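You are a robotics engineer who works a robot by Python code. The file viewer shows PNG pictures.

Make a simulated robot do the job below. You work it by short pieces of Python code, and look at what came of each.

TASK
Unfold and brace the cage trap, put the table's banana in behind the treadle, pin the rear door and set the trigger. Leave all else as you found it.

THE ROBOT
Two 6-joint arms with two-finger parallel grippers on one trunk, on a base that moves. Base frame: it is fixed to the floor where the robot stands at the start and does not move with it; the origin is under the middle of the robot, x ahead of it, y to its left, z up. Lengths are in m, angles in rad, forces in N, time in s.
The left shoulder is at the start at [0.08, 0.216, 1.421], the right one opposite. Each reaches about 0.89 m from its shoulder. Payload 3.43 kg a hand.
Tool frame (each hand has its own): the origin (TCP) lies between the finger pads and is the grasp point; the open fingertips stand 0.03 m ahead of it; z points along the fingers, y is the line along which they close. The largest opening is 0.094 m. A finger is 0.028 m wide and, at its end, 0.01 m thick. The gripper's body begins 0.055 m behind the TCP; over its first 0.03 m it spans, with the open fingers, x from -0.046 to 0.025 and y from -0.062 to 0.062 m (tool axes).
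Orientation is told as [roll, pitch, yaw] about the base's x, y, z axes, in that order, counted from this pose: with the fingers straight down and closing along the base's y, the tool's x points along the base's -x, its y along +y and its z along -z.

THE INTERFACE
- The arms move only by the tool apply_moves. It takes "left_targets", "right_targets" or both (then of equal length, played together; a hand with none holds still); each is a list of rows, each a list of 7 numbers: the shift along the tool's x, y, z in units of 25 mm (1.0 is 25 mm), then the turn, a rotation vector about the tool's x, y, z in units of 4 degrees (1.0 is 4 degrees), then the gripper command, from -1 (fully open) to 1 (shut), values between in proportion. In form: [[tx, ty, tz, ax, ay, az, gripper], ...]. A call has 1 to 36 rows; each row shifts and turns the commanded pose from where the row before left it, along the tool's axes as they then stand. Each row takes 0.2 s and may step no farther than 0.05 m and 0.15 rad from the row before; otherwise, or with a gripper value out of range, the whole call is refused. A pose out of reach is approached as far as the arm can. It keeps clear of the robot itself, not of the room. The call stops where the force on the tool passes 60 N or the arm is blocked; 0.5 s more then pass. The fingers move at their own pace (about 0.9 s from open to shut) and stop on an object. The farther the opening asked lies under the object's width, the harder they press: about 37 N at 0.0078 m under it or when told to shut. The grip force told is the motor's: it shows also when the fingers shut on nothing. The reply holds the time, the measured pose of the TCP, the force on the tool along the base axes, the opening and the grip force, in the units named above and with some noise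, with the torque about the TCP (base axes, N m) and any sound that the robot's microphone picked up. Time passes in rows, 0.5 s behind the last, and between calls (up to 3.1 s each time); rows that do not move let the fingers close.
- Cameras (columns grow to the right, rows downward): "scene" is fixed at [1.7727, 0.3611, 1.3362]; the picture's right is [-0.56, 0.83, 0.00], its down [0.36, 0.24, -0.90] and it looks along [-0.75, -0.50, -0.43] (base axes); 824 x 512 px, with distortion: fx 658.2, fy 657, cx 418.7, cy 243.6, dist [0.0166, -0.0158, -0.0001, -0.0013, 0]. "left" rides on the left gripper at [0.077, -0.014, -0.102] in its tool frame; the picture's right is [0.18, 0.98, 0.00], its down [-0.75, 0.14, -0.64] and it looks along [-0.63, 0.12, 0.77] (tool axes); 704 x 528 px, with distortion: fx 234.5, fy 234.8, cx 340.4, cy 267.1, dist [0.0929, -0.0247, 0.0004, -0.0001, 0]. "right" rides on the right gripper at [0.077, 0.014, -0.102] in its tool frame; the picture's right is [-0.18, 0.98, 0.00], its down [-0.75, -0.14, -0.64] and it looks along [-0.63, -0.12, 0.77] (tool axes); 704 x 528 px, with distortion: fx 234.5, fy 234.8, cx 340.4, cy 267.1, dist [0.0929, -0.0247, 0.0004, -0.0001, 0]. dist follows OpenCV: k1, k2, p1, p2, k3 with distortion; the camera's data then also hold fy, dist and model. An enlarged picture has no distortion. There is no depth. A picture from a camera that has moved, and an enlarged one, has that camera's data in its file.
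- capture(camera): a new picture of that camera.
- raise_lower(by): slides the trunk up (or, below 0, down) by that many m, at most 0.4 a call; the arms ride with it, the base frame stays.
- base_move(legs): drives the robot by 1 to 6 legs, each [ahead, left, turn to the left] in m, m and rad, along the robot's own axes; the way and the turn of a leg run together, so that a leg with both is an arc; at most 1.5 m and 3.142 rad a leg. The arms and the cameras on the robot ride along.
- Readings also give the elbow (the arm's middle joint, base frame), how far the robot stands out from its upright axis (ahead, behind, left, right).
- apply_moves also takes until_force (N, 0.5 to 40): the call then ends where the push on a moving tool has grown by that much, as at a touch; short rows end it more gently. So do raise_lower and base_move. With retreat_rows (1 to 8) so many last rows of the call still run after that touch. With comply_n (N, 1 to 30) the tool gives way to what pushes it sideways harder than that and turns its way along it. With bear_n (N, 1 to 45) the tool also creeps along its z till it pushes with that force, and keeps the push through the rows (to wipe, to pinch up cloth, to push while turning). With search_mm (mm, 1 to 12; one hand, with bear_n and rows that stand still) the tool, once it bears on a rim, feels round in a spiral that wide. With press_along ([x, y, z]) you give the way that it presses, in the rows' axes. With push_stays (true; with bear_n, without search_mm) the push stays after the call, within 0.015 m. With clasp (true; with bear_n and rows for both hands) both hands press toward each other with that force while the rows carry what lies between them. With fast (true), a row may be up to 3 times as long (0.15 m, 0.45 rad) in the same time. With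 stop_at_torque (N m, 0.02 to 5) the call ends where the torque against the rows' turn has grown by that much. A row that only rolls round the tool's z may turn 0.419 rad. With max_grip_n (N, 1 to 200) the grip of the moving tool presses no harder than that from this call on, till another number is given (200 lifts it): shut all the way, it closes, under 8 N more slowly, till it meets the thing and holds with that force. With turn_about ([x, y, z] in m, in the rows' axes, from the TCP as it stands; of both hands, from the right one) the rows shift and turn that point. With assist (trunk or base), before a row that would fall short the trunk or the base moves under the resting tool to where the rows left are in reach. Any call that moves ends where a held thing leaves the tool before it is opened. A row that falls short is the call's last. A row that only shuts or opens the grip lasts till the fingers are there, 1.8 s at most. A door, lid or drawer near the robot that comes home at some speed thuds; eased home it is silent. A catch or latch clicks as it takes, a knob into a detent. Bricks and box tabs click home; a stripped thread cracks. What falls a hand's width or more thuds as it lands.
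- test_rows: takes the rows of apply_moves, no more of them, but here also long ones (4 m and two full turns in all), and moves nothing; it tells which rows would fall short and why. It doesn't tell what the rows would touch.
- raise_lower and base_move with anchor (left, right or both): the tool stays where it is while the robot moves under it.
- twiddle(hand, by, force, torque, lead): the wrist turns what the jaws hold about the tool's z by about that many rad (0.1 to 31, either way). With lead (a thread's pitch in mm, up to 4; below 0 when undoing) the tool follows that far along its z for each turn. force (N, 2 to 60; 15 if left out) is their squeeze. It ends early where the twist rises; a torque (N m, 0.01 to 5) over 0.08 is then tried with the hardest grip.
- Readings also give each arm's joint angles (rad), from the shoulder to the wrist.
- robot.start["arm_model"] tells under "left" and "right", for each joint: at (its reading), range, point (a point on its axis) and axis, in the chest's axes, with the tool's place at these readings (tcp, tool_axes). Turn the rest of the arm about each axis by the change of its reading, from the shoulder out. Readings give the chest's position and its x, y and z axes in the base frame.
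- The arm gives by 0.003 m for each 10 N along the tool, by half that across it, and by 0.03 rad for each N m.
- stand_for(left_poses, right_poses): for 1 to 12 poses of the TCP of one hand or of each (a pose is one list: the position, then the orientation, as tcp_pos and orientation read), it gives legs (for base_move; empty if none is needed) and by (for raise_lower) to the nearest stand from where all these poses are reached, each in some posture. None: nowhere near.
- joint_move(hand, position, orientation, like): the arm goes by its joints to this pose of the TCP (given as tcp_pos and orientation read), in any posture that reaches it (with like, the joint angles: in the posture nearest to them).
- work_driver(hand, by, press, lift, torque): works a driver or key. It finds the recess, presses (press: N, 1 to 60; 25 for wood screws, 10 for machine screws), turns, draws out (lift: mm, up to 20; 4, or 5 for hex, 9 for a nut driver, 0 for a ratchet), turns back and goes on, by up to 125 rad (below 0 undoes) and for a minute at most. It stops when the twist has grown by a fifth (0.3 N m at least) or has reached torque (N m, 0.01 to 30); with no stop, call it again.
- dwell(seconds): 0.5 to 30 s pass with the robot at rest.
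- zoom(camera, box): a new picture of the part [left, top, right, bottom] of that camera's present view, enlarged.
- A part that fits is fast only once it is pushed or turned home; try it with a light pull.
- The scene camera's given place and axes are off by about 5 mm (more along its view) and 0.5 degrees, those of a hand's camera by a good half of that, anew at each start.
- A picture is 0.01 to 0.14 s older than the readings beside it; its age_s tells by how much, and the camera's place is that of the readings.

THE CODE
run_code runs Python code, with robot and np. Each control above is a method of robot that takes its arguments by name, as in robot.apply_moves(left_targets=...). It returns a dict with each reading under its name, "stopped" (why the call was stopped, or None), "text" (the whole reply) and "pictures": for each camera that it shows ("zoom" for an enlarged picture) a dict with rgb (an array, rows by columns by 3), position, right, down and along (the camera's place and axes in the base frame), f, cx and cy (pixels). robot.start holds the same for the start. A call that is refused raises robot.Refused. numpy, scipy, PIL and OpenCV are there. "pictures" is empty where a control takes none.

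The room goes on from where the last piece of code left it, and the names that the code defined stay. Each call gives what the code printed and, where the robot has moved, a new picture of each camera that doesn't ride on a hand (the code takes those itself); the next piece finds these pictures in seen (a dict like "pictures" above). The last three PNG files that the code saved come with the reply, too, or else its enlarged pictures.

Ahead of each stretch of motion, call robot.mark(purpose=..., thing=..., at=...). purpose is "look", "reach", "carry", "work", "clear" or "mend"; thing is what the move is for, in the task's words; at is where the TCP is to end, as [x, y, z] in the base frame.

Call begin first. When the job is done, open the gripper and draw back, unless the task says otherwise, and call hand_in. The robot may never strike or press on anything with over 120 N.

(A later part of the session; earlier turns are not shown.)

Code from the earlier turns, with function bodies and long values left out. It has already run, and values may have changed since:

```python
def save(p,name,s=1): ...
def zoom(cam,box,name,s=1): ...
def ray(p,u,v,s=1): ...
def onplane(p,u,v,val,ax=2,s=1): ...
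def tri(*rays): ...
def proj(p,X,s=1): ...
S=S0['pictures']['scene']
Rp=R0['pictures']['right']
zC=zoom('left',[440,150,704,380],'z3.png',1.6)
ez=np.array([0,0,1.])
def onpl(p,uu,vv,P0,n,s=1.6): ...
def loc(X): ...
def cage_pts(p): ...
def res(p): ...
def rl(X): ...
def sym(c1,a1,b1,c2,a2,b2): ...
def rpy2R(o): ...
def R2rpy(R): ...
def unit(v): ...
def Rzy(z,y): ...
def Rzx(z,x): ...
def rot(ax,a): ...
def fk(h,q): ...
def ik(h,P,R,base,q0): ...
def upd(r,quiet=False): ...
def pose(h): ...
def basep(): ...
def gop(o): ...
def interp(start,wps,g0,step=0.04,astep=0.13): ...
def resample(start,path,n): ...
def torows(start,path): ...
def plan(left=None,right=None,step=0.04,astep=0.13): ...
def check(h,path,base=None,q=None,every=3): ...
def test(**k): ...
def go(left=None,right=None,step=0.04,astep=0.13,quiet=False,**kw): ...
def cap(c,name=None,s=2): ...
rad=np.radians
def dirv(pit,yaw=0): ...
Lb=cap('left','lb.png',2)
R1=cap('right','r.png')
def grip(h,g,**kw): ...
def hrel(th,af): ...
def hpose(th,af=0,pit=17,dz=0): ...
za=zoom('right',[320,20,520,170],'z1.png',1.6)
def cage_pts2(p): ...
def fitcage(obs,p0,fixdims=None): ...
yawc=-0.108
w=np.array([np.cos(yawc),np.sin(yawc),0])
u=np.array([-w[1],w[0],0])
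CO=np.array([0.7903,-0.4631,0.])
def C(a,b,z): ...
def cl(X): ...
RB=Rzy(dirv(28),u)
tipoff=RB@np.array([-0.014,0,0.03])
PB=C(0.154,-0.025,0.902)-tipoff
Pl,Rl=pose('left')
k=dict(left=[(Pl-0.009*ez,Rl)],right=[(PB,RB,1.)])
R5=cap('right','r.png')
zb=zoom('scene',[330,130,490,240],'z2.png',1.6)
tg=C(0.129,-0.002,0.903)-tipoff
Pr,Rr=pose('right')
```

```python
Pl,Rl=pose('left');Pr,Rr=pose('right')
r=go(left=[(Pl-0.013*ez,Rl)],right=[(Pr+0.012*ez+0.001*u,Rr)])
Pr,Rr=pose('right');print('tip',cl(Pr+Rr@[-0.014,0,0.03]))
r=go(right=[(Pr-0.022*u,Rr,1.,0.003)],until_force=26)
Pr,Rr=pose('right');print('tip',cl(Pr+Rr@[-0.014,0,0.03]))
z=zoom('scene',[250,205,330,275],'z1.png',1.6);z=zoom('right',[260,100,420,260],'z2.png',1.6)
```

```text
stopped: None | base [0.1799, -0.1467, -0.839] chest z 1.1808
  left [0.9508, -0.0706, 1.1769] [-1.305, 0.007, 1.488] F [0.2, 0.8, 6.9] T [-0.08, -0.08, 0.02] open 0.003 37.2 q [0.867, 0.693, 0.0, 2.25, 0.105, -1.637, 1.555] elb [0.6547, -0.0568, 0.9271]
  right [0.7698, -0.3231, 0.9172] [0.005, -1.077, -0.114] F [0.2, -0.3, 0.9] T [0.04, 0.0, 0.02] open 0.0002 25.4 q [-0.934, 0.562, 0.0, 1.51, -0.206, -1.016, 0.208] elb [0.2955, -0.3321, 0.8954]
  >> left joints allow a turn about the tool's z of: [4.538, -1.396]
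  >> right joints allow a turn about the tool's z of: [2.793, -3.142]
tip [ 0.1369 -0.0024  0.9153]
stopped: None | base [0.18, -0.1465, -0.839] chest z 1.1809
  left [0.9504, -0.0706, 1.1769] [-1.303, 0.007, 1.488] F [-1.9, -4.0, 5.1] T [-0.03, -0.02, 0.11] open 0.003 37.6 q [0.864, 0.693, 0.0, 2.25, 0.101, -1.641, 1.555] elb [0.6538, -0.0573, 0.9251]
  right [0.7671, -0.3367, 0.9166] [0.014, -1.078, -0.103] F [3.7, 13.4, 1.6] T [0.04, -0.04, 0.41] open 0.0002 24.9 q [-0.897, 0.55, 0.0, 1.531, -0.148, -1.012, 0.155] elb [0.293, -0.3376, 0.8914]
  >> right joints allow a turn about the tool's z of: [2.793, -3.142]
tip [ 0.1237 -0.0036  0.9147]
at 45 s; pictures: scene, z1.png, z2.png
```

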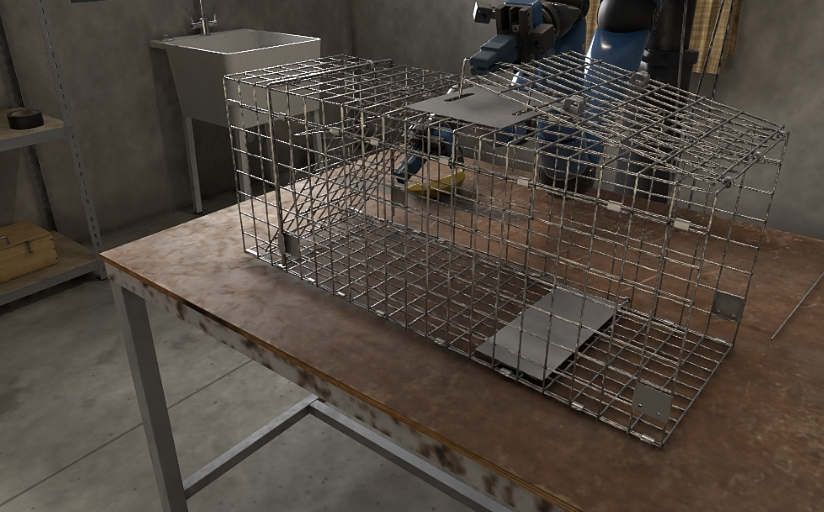

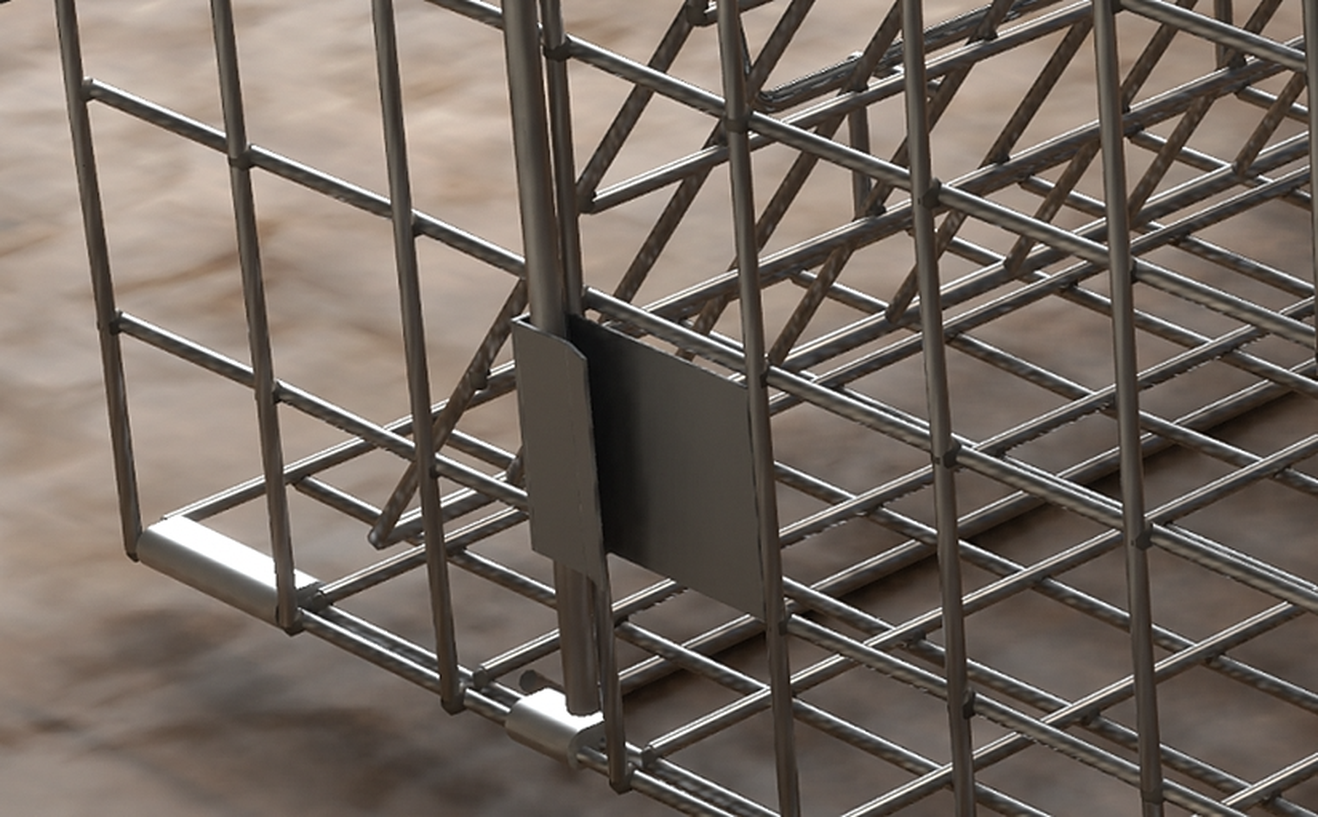

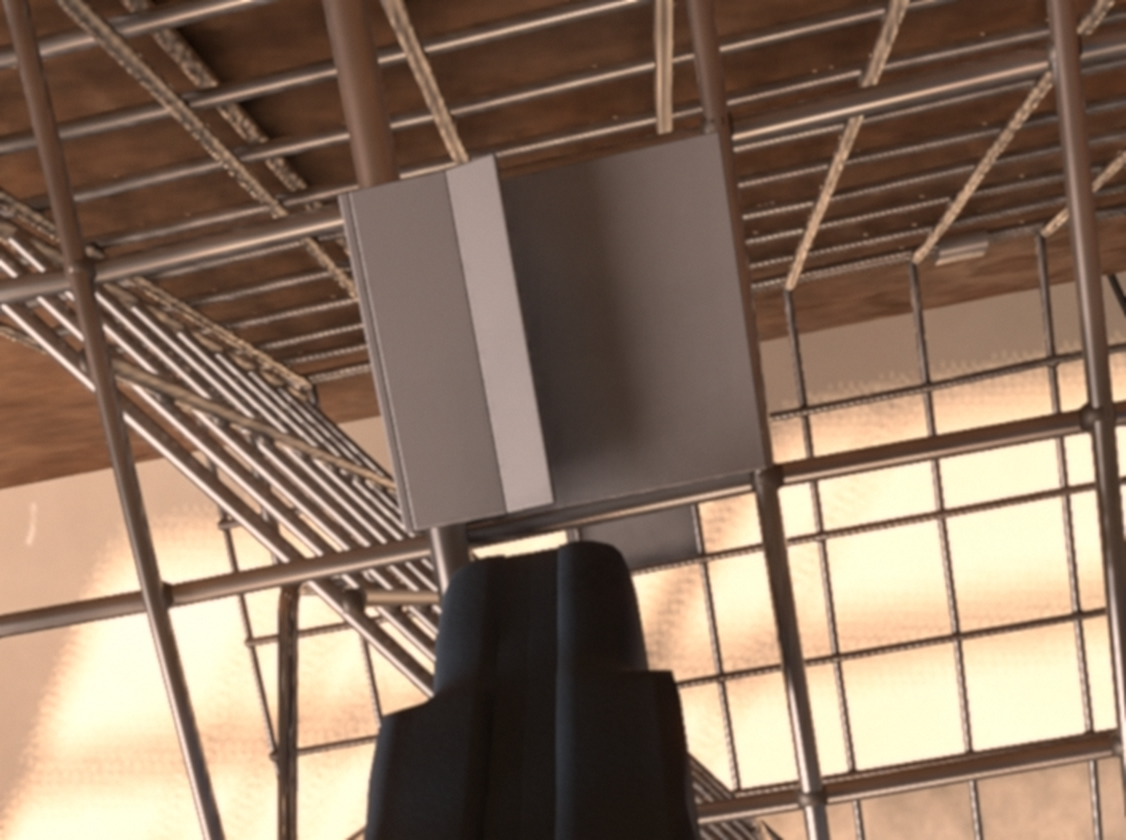

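```python
Pr,Rr=pose('right')
PARK=(np.array([0.40,-0.72,1.0]),Rzy(dirv(55,-38),rot(ez,rad(-38))@u))
robot.mark(purpose='clear',thing='cage trap brace',at=[0.40,-0.72,1.0])
k=dict(right=[(Pr+0.009*u-0.003*w,Rr,1.),(Pr-0.07*w+0.03*ez,Rr,-1.),PARK],step=0.048)
check('right',plan(**k)['right'],every=3);test(**k)
r=go(**k)
for n,(a,b) in dict(sinkleg=(197,212),sinkleg2=(272,186),shelf=(101,287),bucket=(340,170)).items(): print(n,onplane(S,a,b,0))
print('table leg near right foot',onplane(Rp,693,168,0,s=2),'shelf foot',onplane(Rp,12,395,0,s=2),onplane(Lb,213,558,0,s=2),onplane(R1,85,143,0,s=2))
print('bench foot',onplane(zC,375,725,0,s=1.6),'roll',onplane(R1,335,95,0,s=2))
Rq=cap('right','r.png')
```

```text
right 0 [ 0.765 -0.327  0.917] q [-0.91  0.55  0.    1.54 -0.17 -1.02  0.17] err 0.000 elb [ 0.29 -0.33  0.89] wr [ 0.59 -0.31  1.01]
right 3 [ 0.67  -0.365  0.951] q [-0.86  0.39  0.    1.96 -0.14 -1.32  0.14] err 0.000 elb [ 0.24 -0.35  0.86] wr [ 0.5  -0.34  1.06]
right 6 [ 0.589 -0.471  0.966] q [-0.64  0.35  0.    2.18 -0.08 -1.62  0.11] err 0.000 elb [ 0.23 -0.38  0.85] wr [ 0.43 -0.42  1.09]
right 9 [ 0.508 -0.578  0.981] q [-0.36  0.39  0.    2.28 -0.   -1.89  0.06] err 0.000 elb [ 0.22 -0.43  0.86] wr [ 0.38 -0.51  1.13]
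right 11 [ 0.454 -0.649  0.99 ] q [-0.16  0.44  0.    2.27  0.05 -2.01  0.01] err 0.004 elb [ 0.22 -0.47  0.87] wr [ 0.35 -0.57  1.14]
right 12 [ 0.427 -0.684  0.995] q [-0.06  0.46  0.    2.25  0.06 -2.01 -0.02] err 0.012 elb [ 0.21 -0.49  0.87] wr [ 0.33 -0.6   1.15]
right 13 [ 0.4  -0.72  1.  ] q [ 0.03  0.48  0.    2.22  0.07 -2.01 -0.05] err 0.020 elb [ 0.2  -0.5   0.88] wr [ 0.31 -0.63  1.15]
14 right hand would fall short: row 12, 13, 14 (row 12: joint 5 at its end (1 is at the shoulder); short by 0.012 m and 0.017 rad; the last pose is in reach with the trunk moved by 0.05 m; with assist the robot looks for a place from which the rows are in reach)
stopped: None | base [0.1799, -0.1467, -0.839] chest z 1.1814
  left [0.9507, -0.0706, 1.1769] [-1.306, 0.006, 1.488] F [-1.3, -0.4, 5.4] T [-0.04, 0.0, 0.11] open 0.003 36.8 q [0.869, 0.693, 0.0, 2.248, 0.106, -1.639, 1.555] elb [0.654, -0.0568, 0.9237]
  right [0.4565, -0.6416, 0.9889] [0.035, -0.719, -0.677] F [0.5, -0.5, -0.5] T [-0.02, 0.0, 0.01] open 0.094 0.1 q [-0.183, 0.431, 0.0, 2.295, 0.026, -2.009, 0.023] elb [0.2192, -0.4635, 0.8682]
  >> right hand out of reach, approached as far as the arm can: row 12 (row 12: joint 5 at its end (1 is at the shoulder); short by 0.012 m and 0.017 rad)
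  >> right joints allow a turn about the tool's z of: [2.967, -2.967]
sinkleg [-0.2054 -2.3501  0.    ]
sinkleg2 [-0.6956 -2.3042  0.    ]
shelf [ 0.5351 -2.0372  0.    ]
bucket [-1.1243 -2.1605  0.    ]
table leg near right foot [ 0.3157 -0.64    0.    ] shelf foot [ 0.4553 -2.1541  0.    ] [ 0.4681 -2.1362  0.    ] [ 1.7086 -2.2137  0.    ]
bench foot [1.9212 1.7489 0.    ] roll [ 1.8148 -1.4791  0.    ]
at 47 s; pictures: scene, r.png
```

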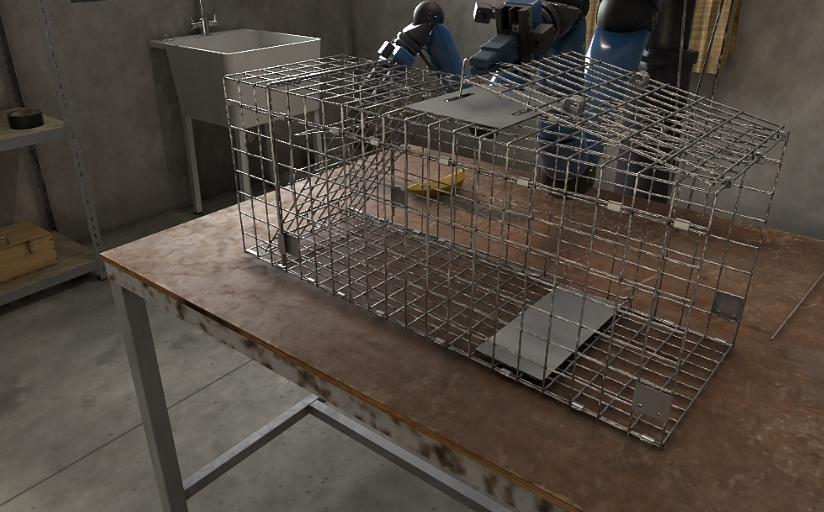

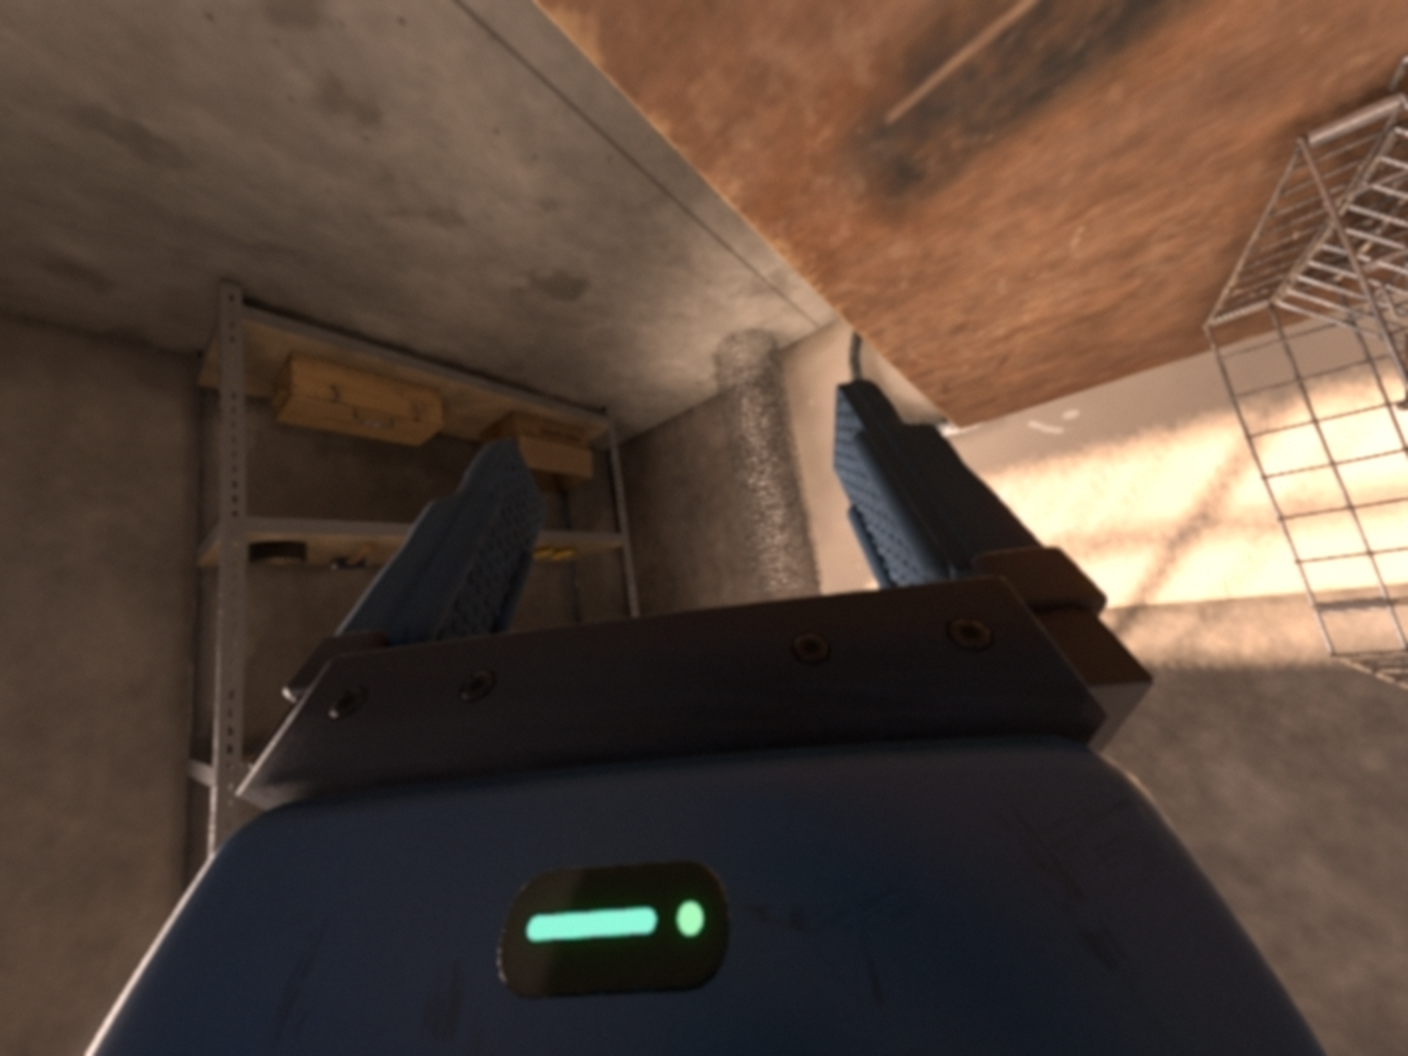

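```python
def sgo(**k):
    kk={a:b for a,b in k.items() if a in('left','right','step','astep')}
    ps=plan(**kk);t=robot.test_rows(**{h+'_targets':torows(pose(h),p)[:36] for h,p in ps.items()})['text']
    if 'every row is in reach' not in t: print('NOT MOVED:',t);raise RuntimeError('reach')
    return go(**k)
Pl,Rl=pose('left');bar=Pl+0.013*Rl[:,2]
wps=[(Pl+0.012*ez,Rl),(Pl+0.024*ez,Rl),(Pl+0.034*ez,Rl)]
for t in np.linspace(0,1,13)[1:]:
    s=t*t*(3-2*t);R=rot(ez,rad(16)*s)@Rl
    wps.append((bar+s*np.array([-0.055,-0.09,0])+0.036*ez-0.013*R[:,2],R))
Pe,Re=wps[-1]
wps+=[(Pe-d*ez,Re) for d in (0.008,0.015,0.021,0.027,0.033)]
check('left',plan(left=wps)['left'],every=7)
robot.mark(purpose='carry',thing='cage trap (turn its rear opening into reach)',at=[float(v) for v in wps[-1][0]])
r=sgo(left=wps)
Rq=cap('right','r.png')
```

```text
left 0 [ 0.951 -0.071  1.189] q [ 0.87  0.73  0.    2.24  0.11 -1.67  1.56] err 0.000 elb [ 0.66 -0.06  0.94] wr [ 0.75 -0.05  1.24]
left 7 [ 0.93  -0.106  1.213] q [ 0.71  0.79  0.    2.29 -0.15 -1.77  1.59] err 0.000 elb [ 0.67 -0.1   0.95] wr [ 0.73 -0.11  1.27]
left 14 [ 0.896 -0.164  1.213] q [ 0.42  0.79  0.    2.3  -0.61 -1.79  1.61] err 0.000 elb [ 0.65 -0.18  0.95] wr [ 0.7  -0.2   1.27]
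left 19 [ 0.896 -0.164  1.18 ] q [ 0.42  0.68  0.    2.32 -0.6  -1.72  1.66] err 0.000 elb [ 0.63 -0.17  0.92] wr [ 0.7  -0.2   1.23]
stopped: None | base [0.1798, -0.1468, -0.839] chest z 1.1819
  left [0.8944, -0.1661, 1.1778] [-1.309, 0.032, 1.764] F [-0.4, -0.5, 3.1] T [-0.52, -0.17, -0.07] open 0.003 37.3 q [0.419, 0.672, 0.0, 2.323, -0.593, -1.714, 1.688] elb [0.6243, -0.1707, 0.9203]
  right [0.4561, -0.6407, 0.9872] [0.031, -0.72, -0.675] F [0.5, 0.6, 0.2] T [-0.01, -0.01, -0.01] open 0.094 0.0 q [-0.187, 0.428, 0.0, 2.295, 0.023, -2.005, 0.023] elb [0.22, -0.4626, 0.8698]
  >> left joints allow a turn about the tool's z of: [4.538, -1.222]
at 52 s; pictures: scene, r.png
```

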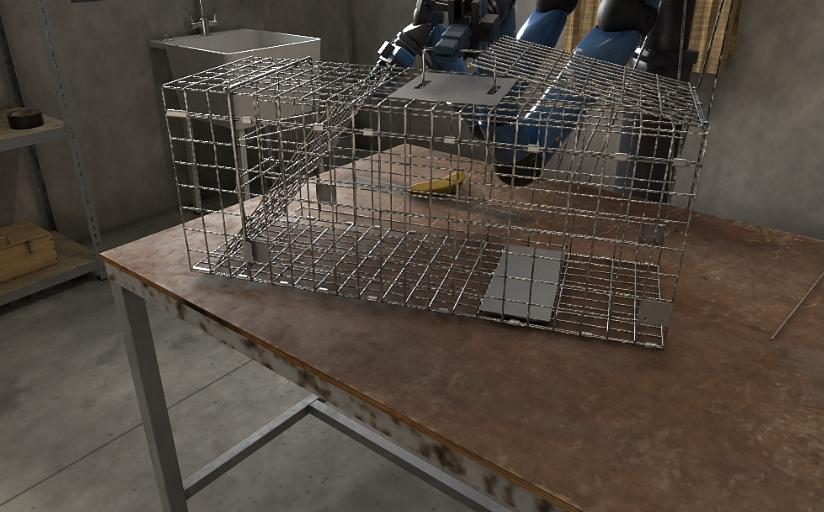

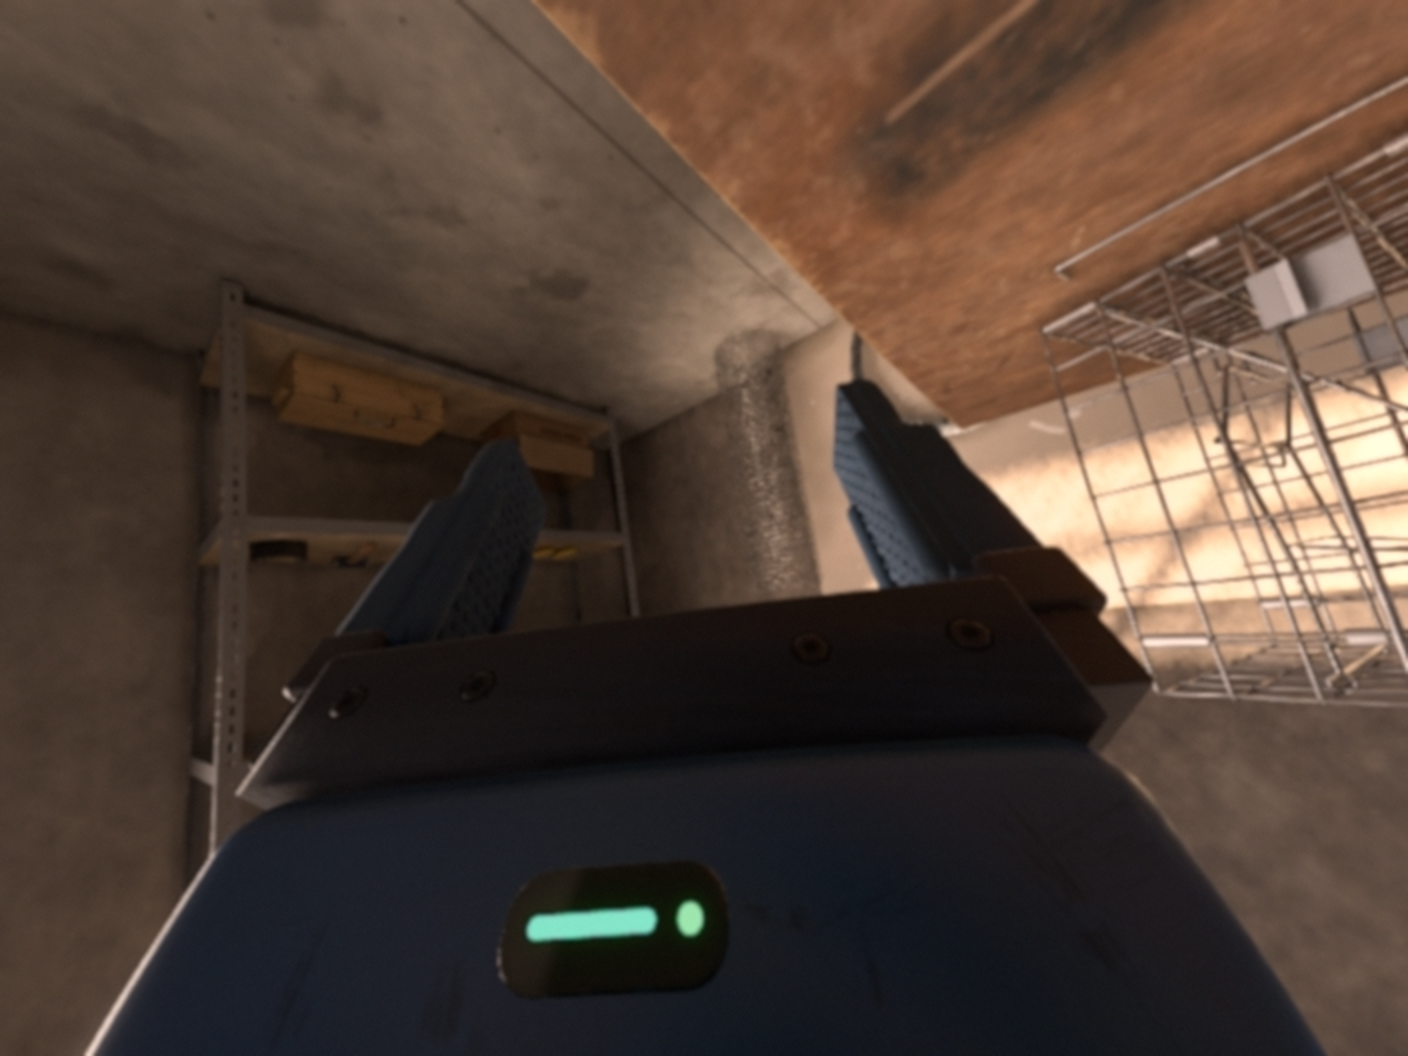

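```python
Pl,Rl=pose('left')
robot.mark(purpose='clear',thing='cage trap handle',at=[float(v) for v in Pl-0.035*Rl[:,2]+0.17*ez])
r=grip('left',gop(0.036))
r=sgo(left=[(Pl-0.035*Rl[:,2],Rl,None,0.018)])
r=upd(robot.raise_lower(by=0.17))
za=zoom('scene',[150,45,350,170],'z1.png',1.6)
zb=zoom('scene',[170,165,370,290],'z2.png',1.6)
zc=zoom('scene',[530,235,720,355],'z3.png',1.6)
```

```text
stopped: None | base [0.1799, -0.1467, -0.839] chest z 1.1814
  left [0.8956, -0.1682, 1.1795] [-1.306, 0.046, 1.765] F [0.2, 0.9, -0.5] T [-0.01, 0.01, -0.01] open 0.0362 0.0 q [0.419, 0.681, 0.0, 2.325, -0.592, -1.721, 1.696] elb [0.6281, -0.1715, 0.9225]
  right [0.4576, -0.6407, 0.9881] [0.031, -0.715, -0.674] F [-0.3, 0.0, -0.1] T [-0.02, 0.01, 0.01] open 0.094 0.0 q [-0.187, 0.429, 0.0, 2.295, 0.023, -2.005, 0.023] elb [0.219, -0.4621, 0.8686]
  >> left_mean force: [-0.09, 0.41, -6.99]
  >> left hand out of reach, approached as far as the arm can: row 1 (row 1: the arm can't take that pose from this posture; short by 0.0 m and 0.052 rad)
  >> right_mean force: [0.05, 0.01, 0.17]
  >> left joints allow a turn about the tool's z of: [4.712, -1.222]
stopped: None | base [0.18, -0.1468, -0.839] chest z 1.181
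  left [0.8648, -0.1716, 1.1757] [-1.31, 0.031, 1.769] F [1.4, -3.4, 0.1] T [0.01, -0.02, 0.24] open 0.0362 0.0 q [0.361, 0.649, 0.0, 2.414, -0.66, -1.77, 1.653] elb [0.6146, -0.1777, 0.9138]
  right [0.4552, -0.6421, 0.9883] [0.035, -0.718, -0.674] F [-0.1, 0.1, -0.4] T [-0.05, 0.04, -0.03] open 0.094 0.1 q [-0.187, 0.429, 0.0, 2.295, 0.023, -2.007, 0.023] elb [0.219, -0.4621, 0.8686]
  >> left joints allow a turn about the tool's z of: [4.538, -1.222]
stopped: None | base [0.1799, -0.1467, -0.839] chest z 1.3514
  left [0.865, -0.1692, 1.3455] [-1.31, 0.033, 1.768] F [0.4, 0.7, 0.5] T [-0.01, 0.0, 0.03] open 0.0362 0.1 q [0.367, 0.651, 0.0, 2.414, -0.653, -1.77, 1.653] elb [0.6169, -0.1804, 1.0857]
  right [0.4576, -0.6416, 1.1583] [0.032, -0.717, -0.674] F [0.1, 0.2, 0.6] T [0.01, 0.02, -0.01] open 0.094 0.0 q [-0.187, 0.429, 0.0, 2.297, 0.023, -2.009, 0.023] elb [0.218, -0.462, 1.038]
at 58 s; pictures: scene, z1.png, z2.png, z3.png
```

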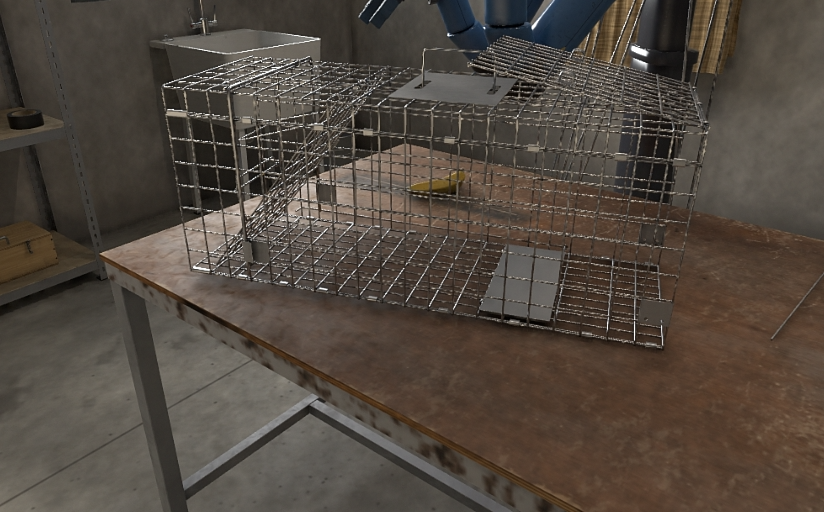

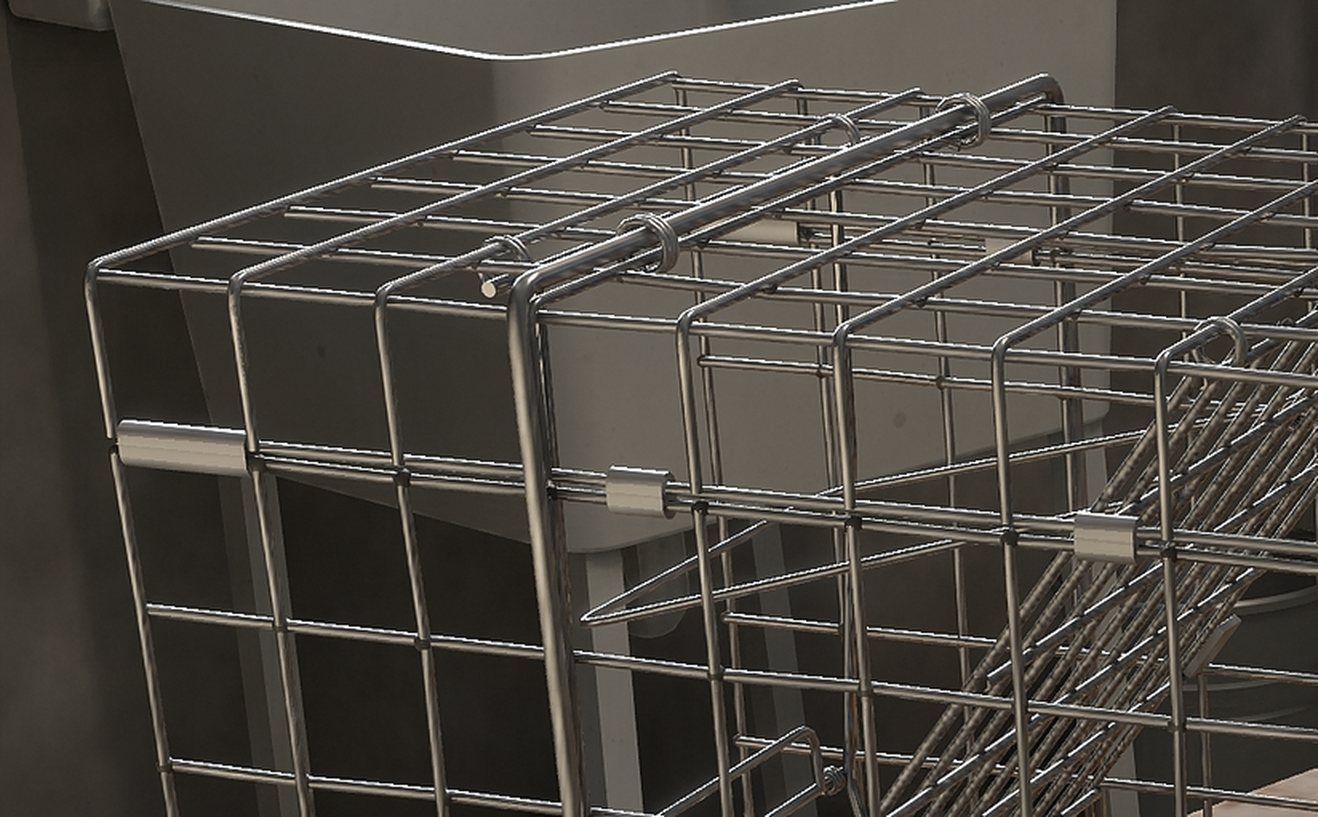

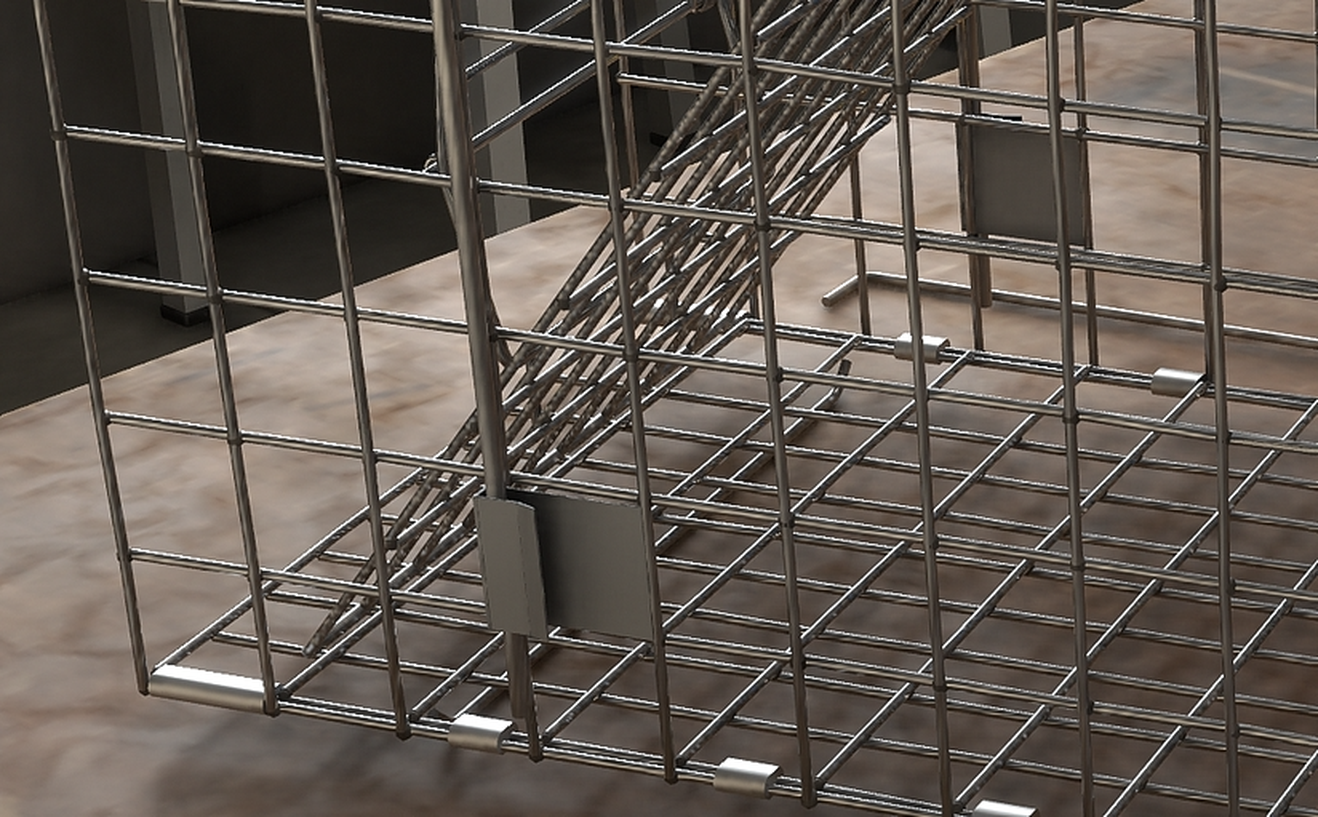

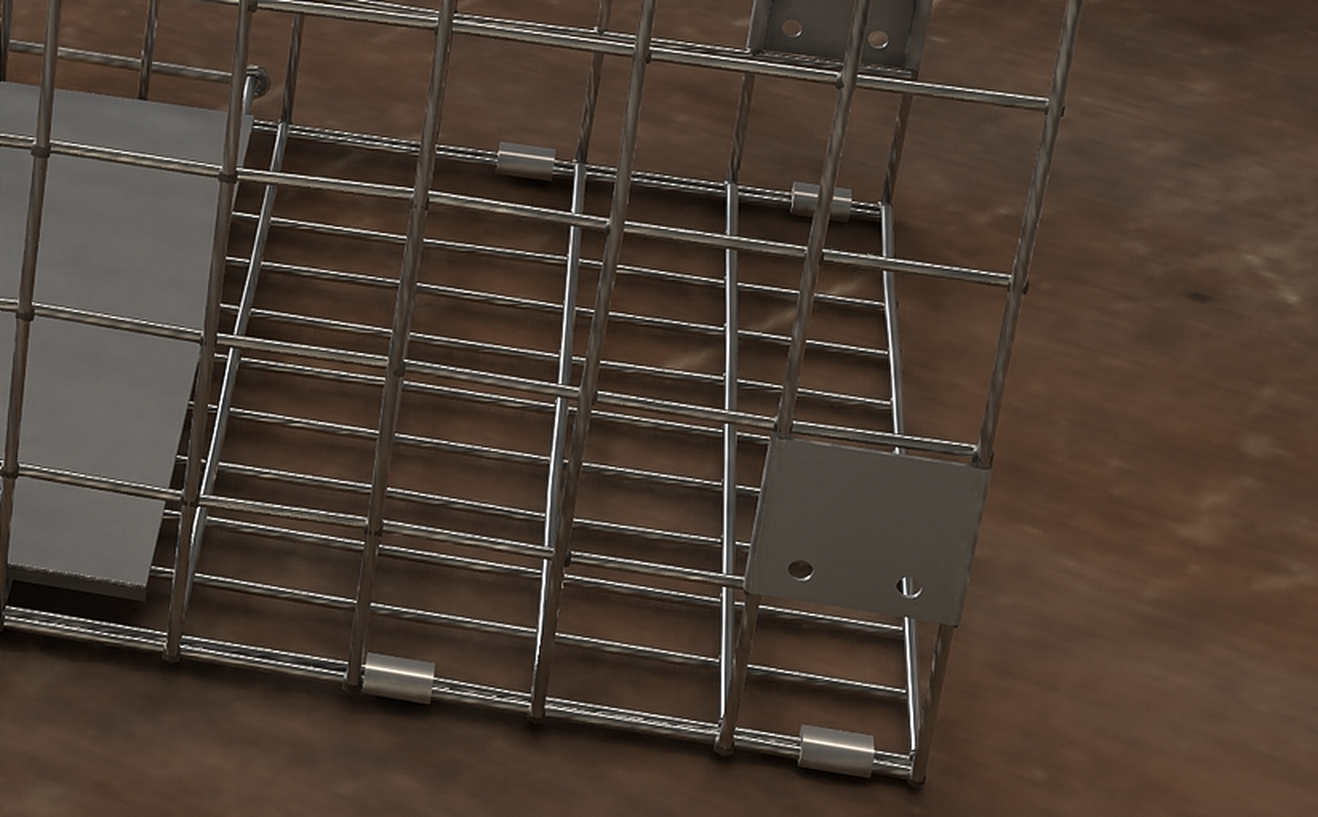

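```python
zd=zoom('scene',[460,20,730,180],'z1.png',1.6)
ze=zoom('right',[500,60,704,213],'z2.png',1.6)
zf=zoom('right',[520,200,704,360],'z3.png',1.6)
```

```text
at 58 s; pictures: z1.png, z2.png, z3.png
```

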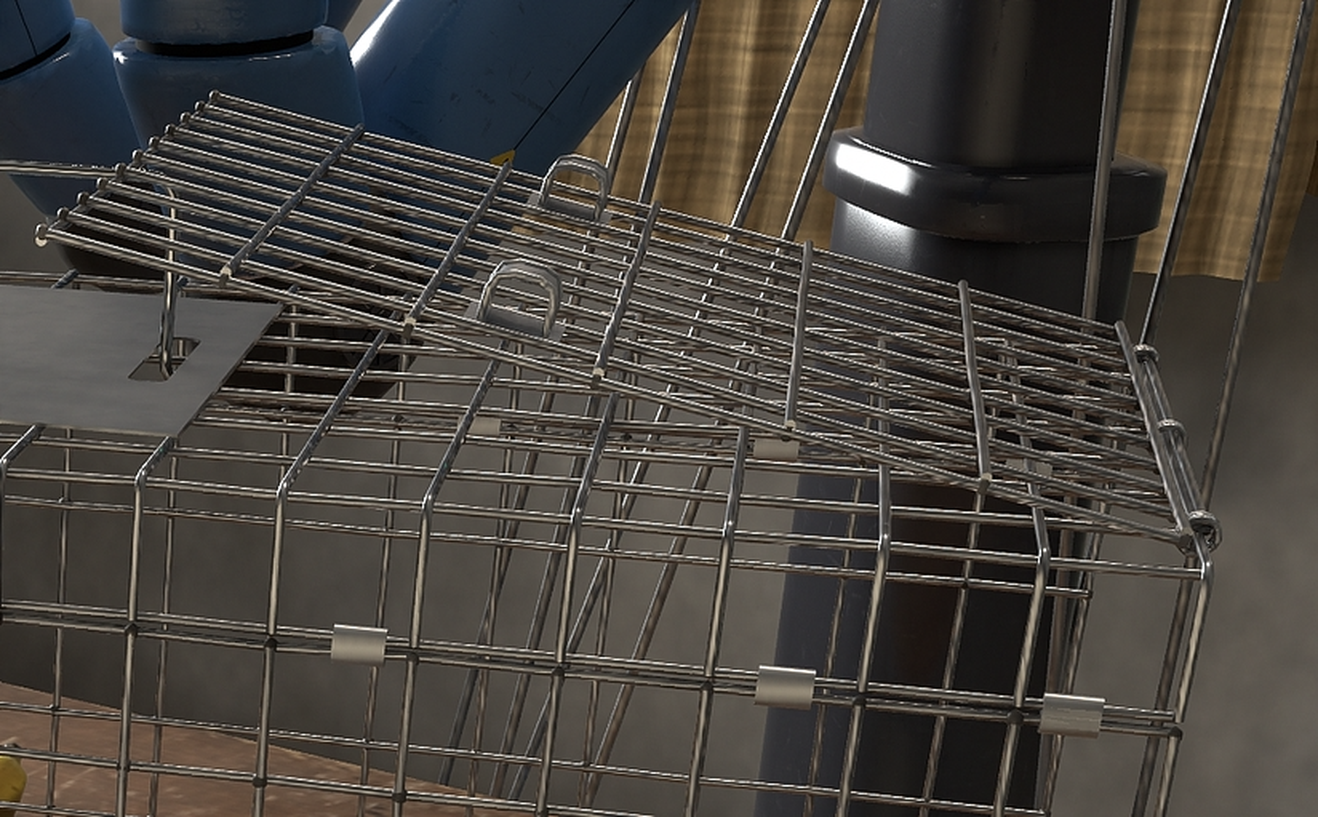

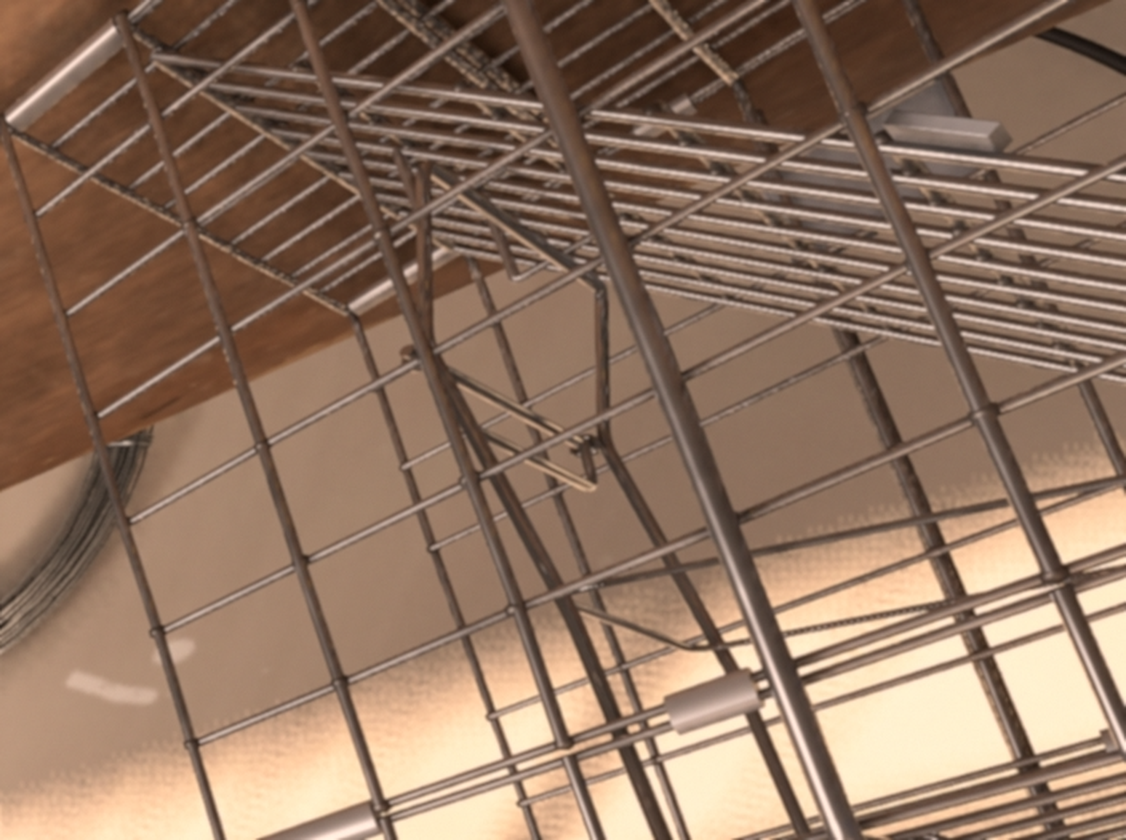

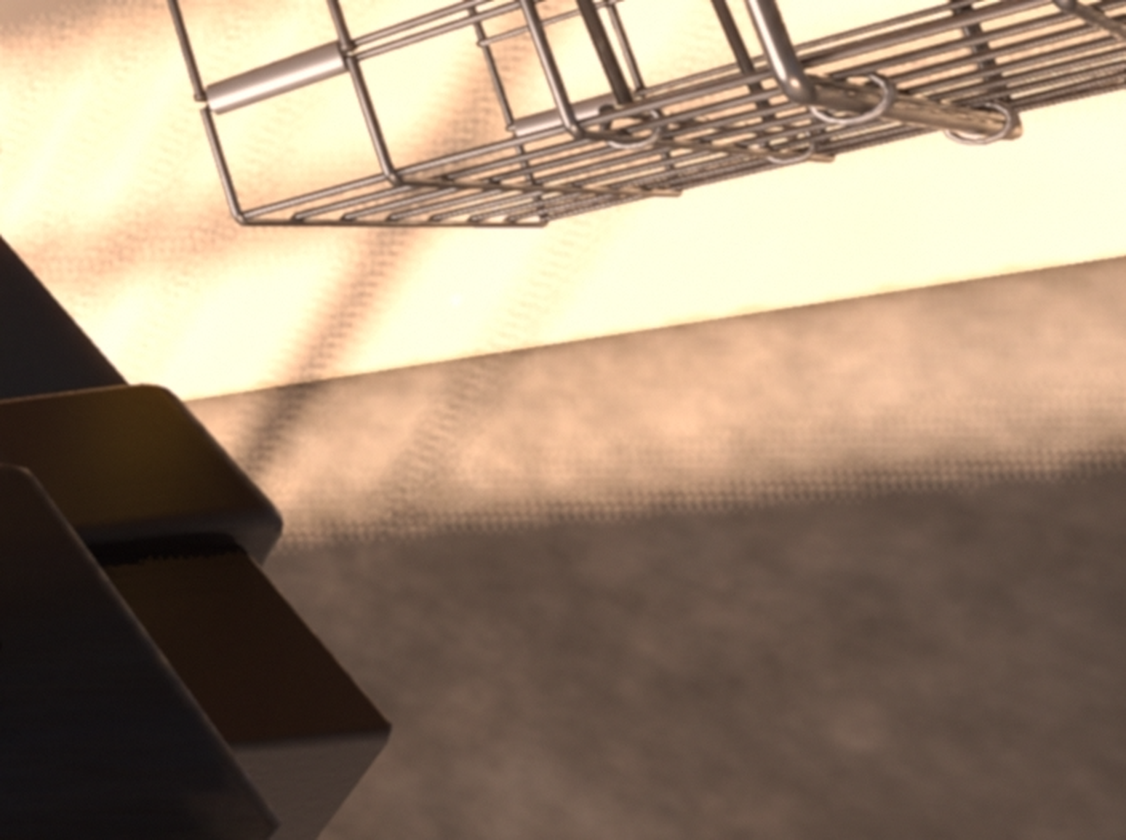

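```python
obs=[('ffb',zb,143,690),('ffr',za,91,266),('fnr',za,675,73),('fft',za,114,449),('rfb',zc,917,778),('rnb',zc,886,208),('rfr',zd,1208,568),('rft',zd,1174,734),
     ('fnb',ze,5,120),('ffb',ze,353,313),('fnr',zf,240,220),('ffr',zf,545,224),('fnt',zf,199,98)]
p2=fitcage(obs,[0.83,-0.58,0.8,0.17,0,0.765,0.267,0.274,0.0375,0,1.55])
P2,ax2=cage_pts2(p2)
for k_,v in P2.items():print(k_,v)
def setcage(p):
    global w,u,CO
    w=np.array([np.cos(p[3]),np.sin(p[3]),0]);u=np.array([-w[1],w[0],0]);CO=np.array([p[0],p[1],0.])
setcage(p2)
for n,(a,b,bb) in dict(nearhole_in=(792,28,0),nearhole_out=(878,39,0),farhole_in=(801,570,p2[6]+.002),farhole_out=(909,587,p2[6]+.002)).items(): print(n,cl(onpl(zc,a,b,C(0,bb,0),w)))
print('eye',cl(onpl(zc,255,80,C(0,-0.012,0),w)),'treadle rear far',cl(onpl(zc,148,582,C(0,p2[6]-0.012,0),w)))
print('lock tip near/far',[cl(onpl(ze,a,b,C(0,bb,0),w)) for a,b,bb in ((425,165,0.066),(600,290,0.203),(410,353,0.058),(592,441,0.203))])
print('tab',[cl(onpl(ze,a,b,C(0,bb,0),w)) for a,b,bb in ((890,115,0.008),(997,123,0.008))])
print('hook',[cl(tri(ray(zb,a,b,1.6),ray(Rq,c,d,2))[0]) for a,b,c,d in ((868,275,1057,269),(826,300,1067,280))])
print('banana',[onplane(Lb,a,b,0.812,s=2) for a,b in ((833,2),(965,2),(853,130),(962,130),(851,230),(937,240))])
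print('banana R',[onplane(Rp,a,b,0.812,s=2) for a,b in ((1115,630),(1155,682),(1200,565),(1245,632),(1277,575))])
```

```text
xyz [ 0.909  -0.5943  0.8081] yaw,pit [ 0.2972 -0.0122] dims [0.766  0.2677 0.2713 0.0428] floor,wall deg [ 0.0224 90.6004] maxres 0.00272529343402092
fnb [ 0.909  -0.5943  0.8081]
fnt [ 0.9053 -0.592   1.0794]
fnr [ 0.9052 -0.5915  1.1222]
ffb [ 1.165  -0.5159  0.8082]
fft [ 1.1613 -0.5136  1.0795]
ffr [ 1.1611 -0.5131  1.1223]
rnb [0.6847 0.1381 0.7988]
rnt [0.681  0.1404 1.07  ]
rnr [0.6808 0.1409 1.1128]
rfb [0.9407 0.2165 0.7989]
rft [0.937  0.2188 1.0702]
rfr [0.9368 0.2193 1.113 ]
clipA [ 0.8558 -0.4217  0.8398]
clipB [ 0.8553 -0.4214  0.8737]
nearhole_in [ 0.7365 -0.      0.846 ]
nearhole_out [ 0.7574 -0.      0.8457]
farhole_in [0.7367 0.2697 0.8458]
farhole_out [0.7576 0.2697 0.8456]
eye [ 0.6037 -0.012   0.8068] treadle rear far [0.6061 0.2557 0.8105]
lock tip near/far [array([0.0766, 0.066 , 0.8764]), array([0.0782, 0.203 , 0.8843]), array([0.0621, 0.058 , 0.9338]), array([0.0642, 0.203 , 0.9352])]
tab [array([0.1601, 0.008 , 0.9628]), array([0.172 , 0.008 , 0.9769])]
hook [array([ 0.0457, -0.0681,  0.7962]), array([ 0.0419, -0.0444,  0.7969])]
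banana [array([ 0.534 , -0.3801,  0.812 ]), array([ 0.5642, -0.3423,  0.812 ]), array([ 0.5712, -0.3884,  0.812 ]), array([ 0.5997, -0.3534,  0.812 ]), array([ 0.6031, -0.4031,  0.812 ]), array([ 0.6323, -0.3734,  0.812 ])]
banana R [array([ 0.5821, -0.4009,  0.812 ]), array([ 0.6542, -0.3506,  0.812 ]), array([ 0.5228, -0.3758,  0.812 ]), array([ 0.5978, -0.3183,  0.812 ]), array([ 0.5401, -0.3282,  0.812 ])]
at 58 s; pictures: none, as the robot has not moved
```

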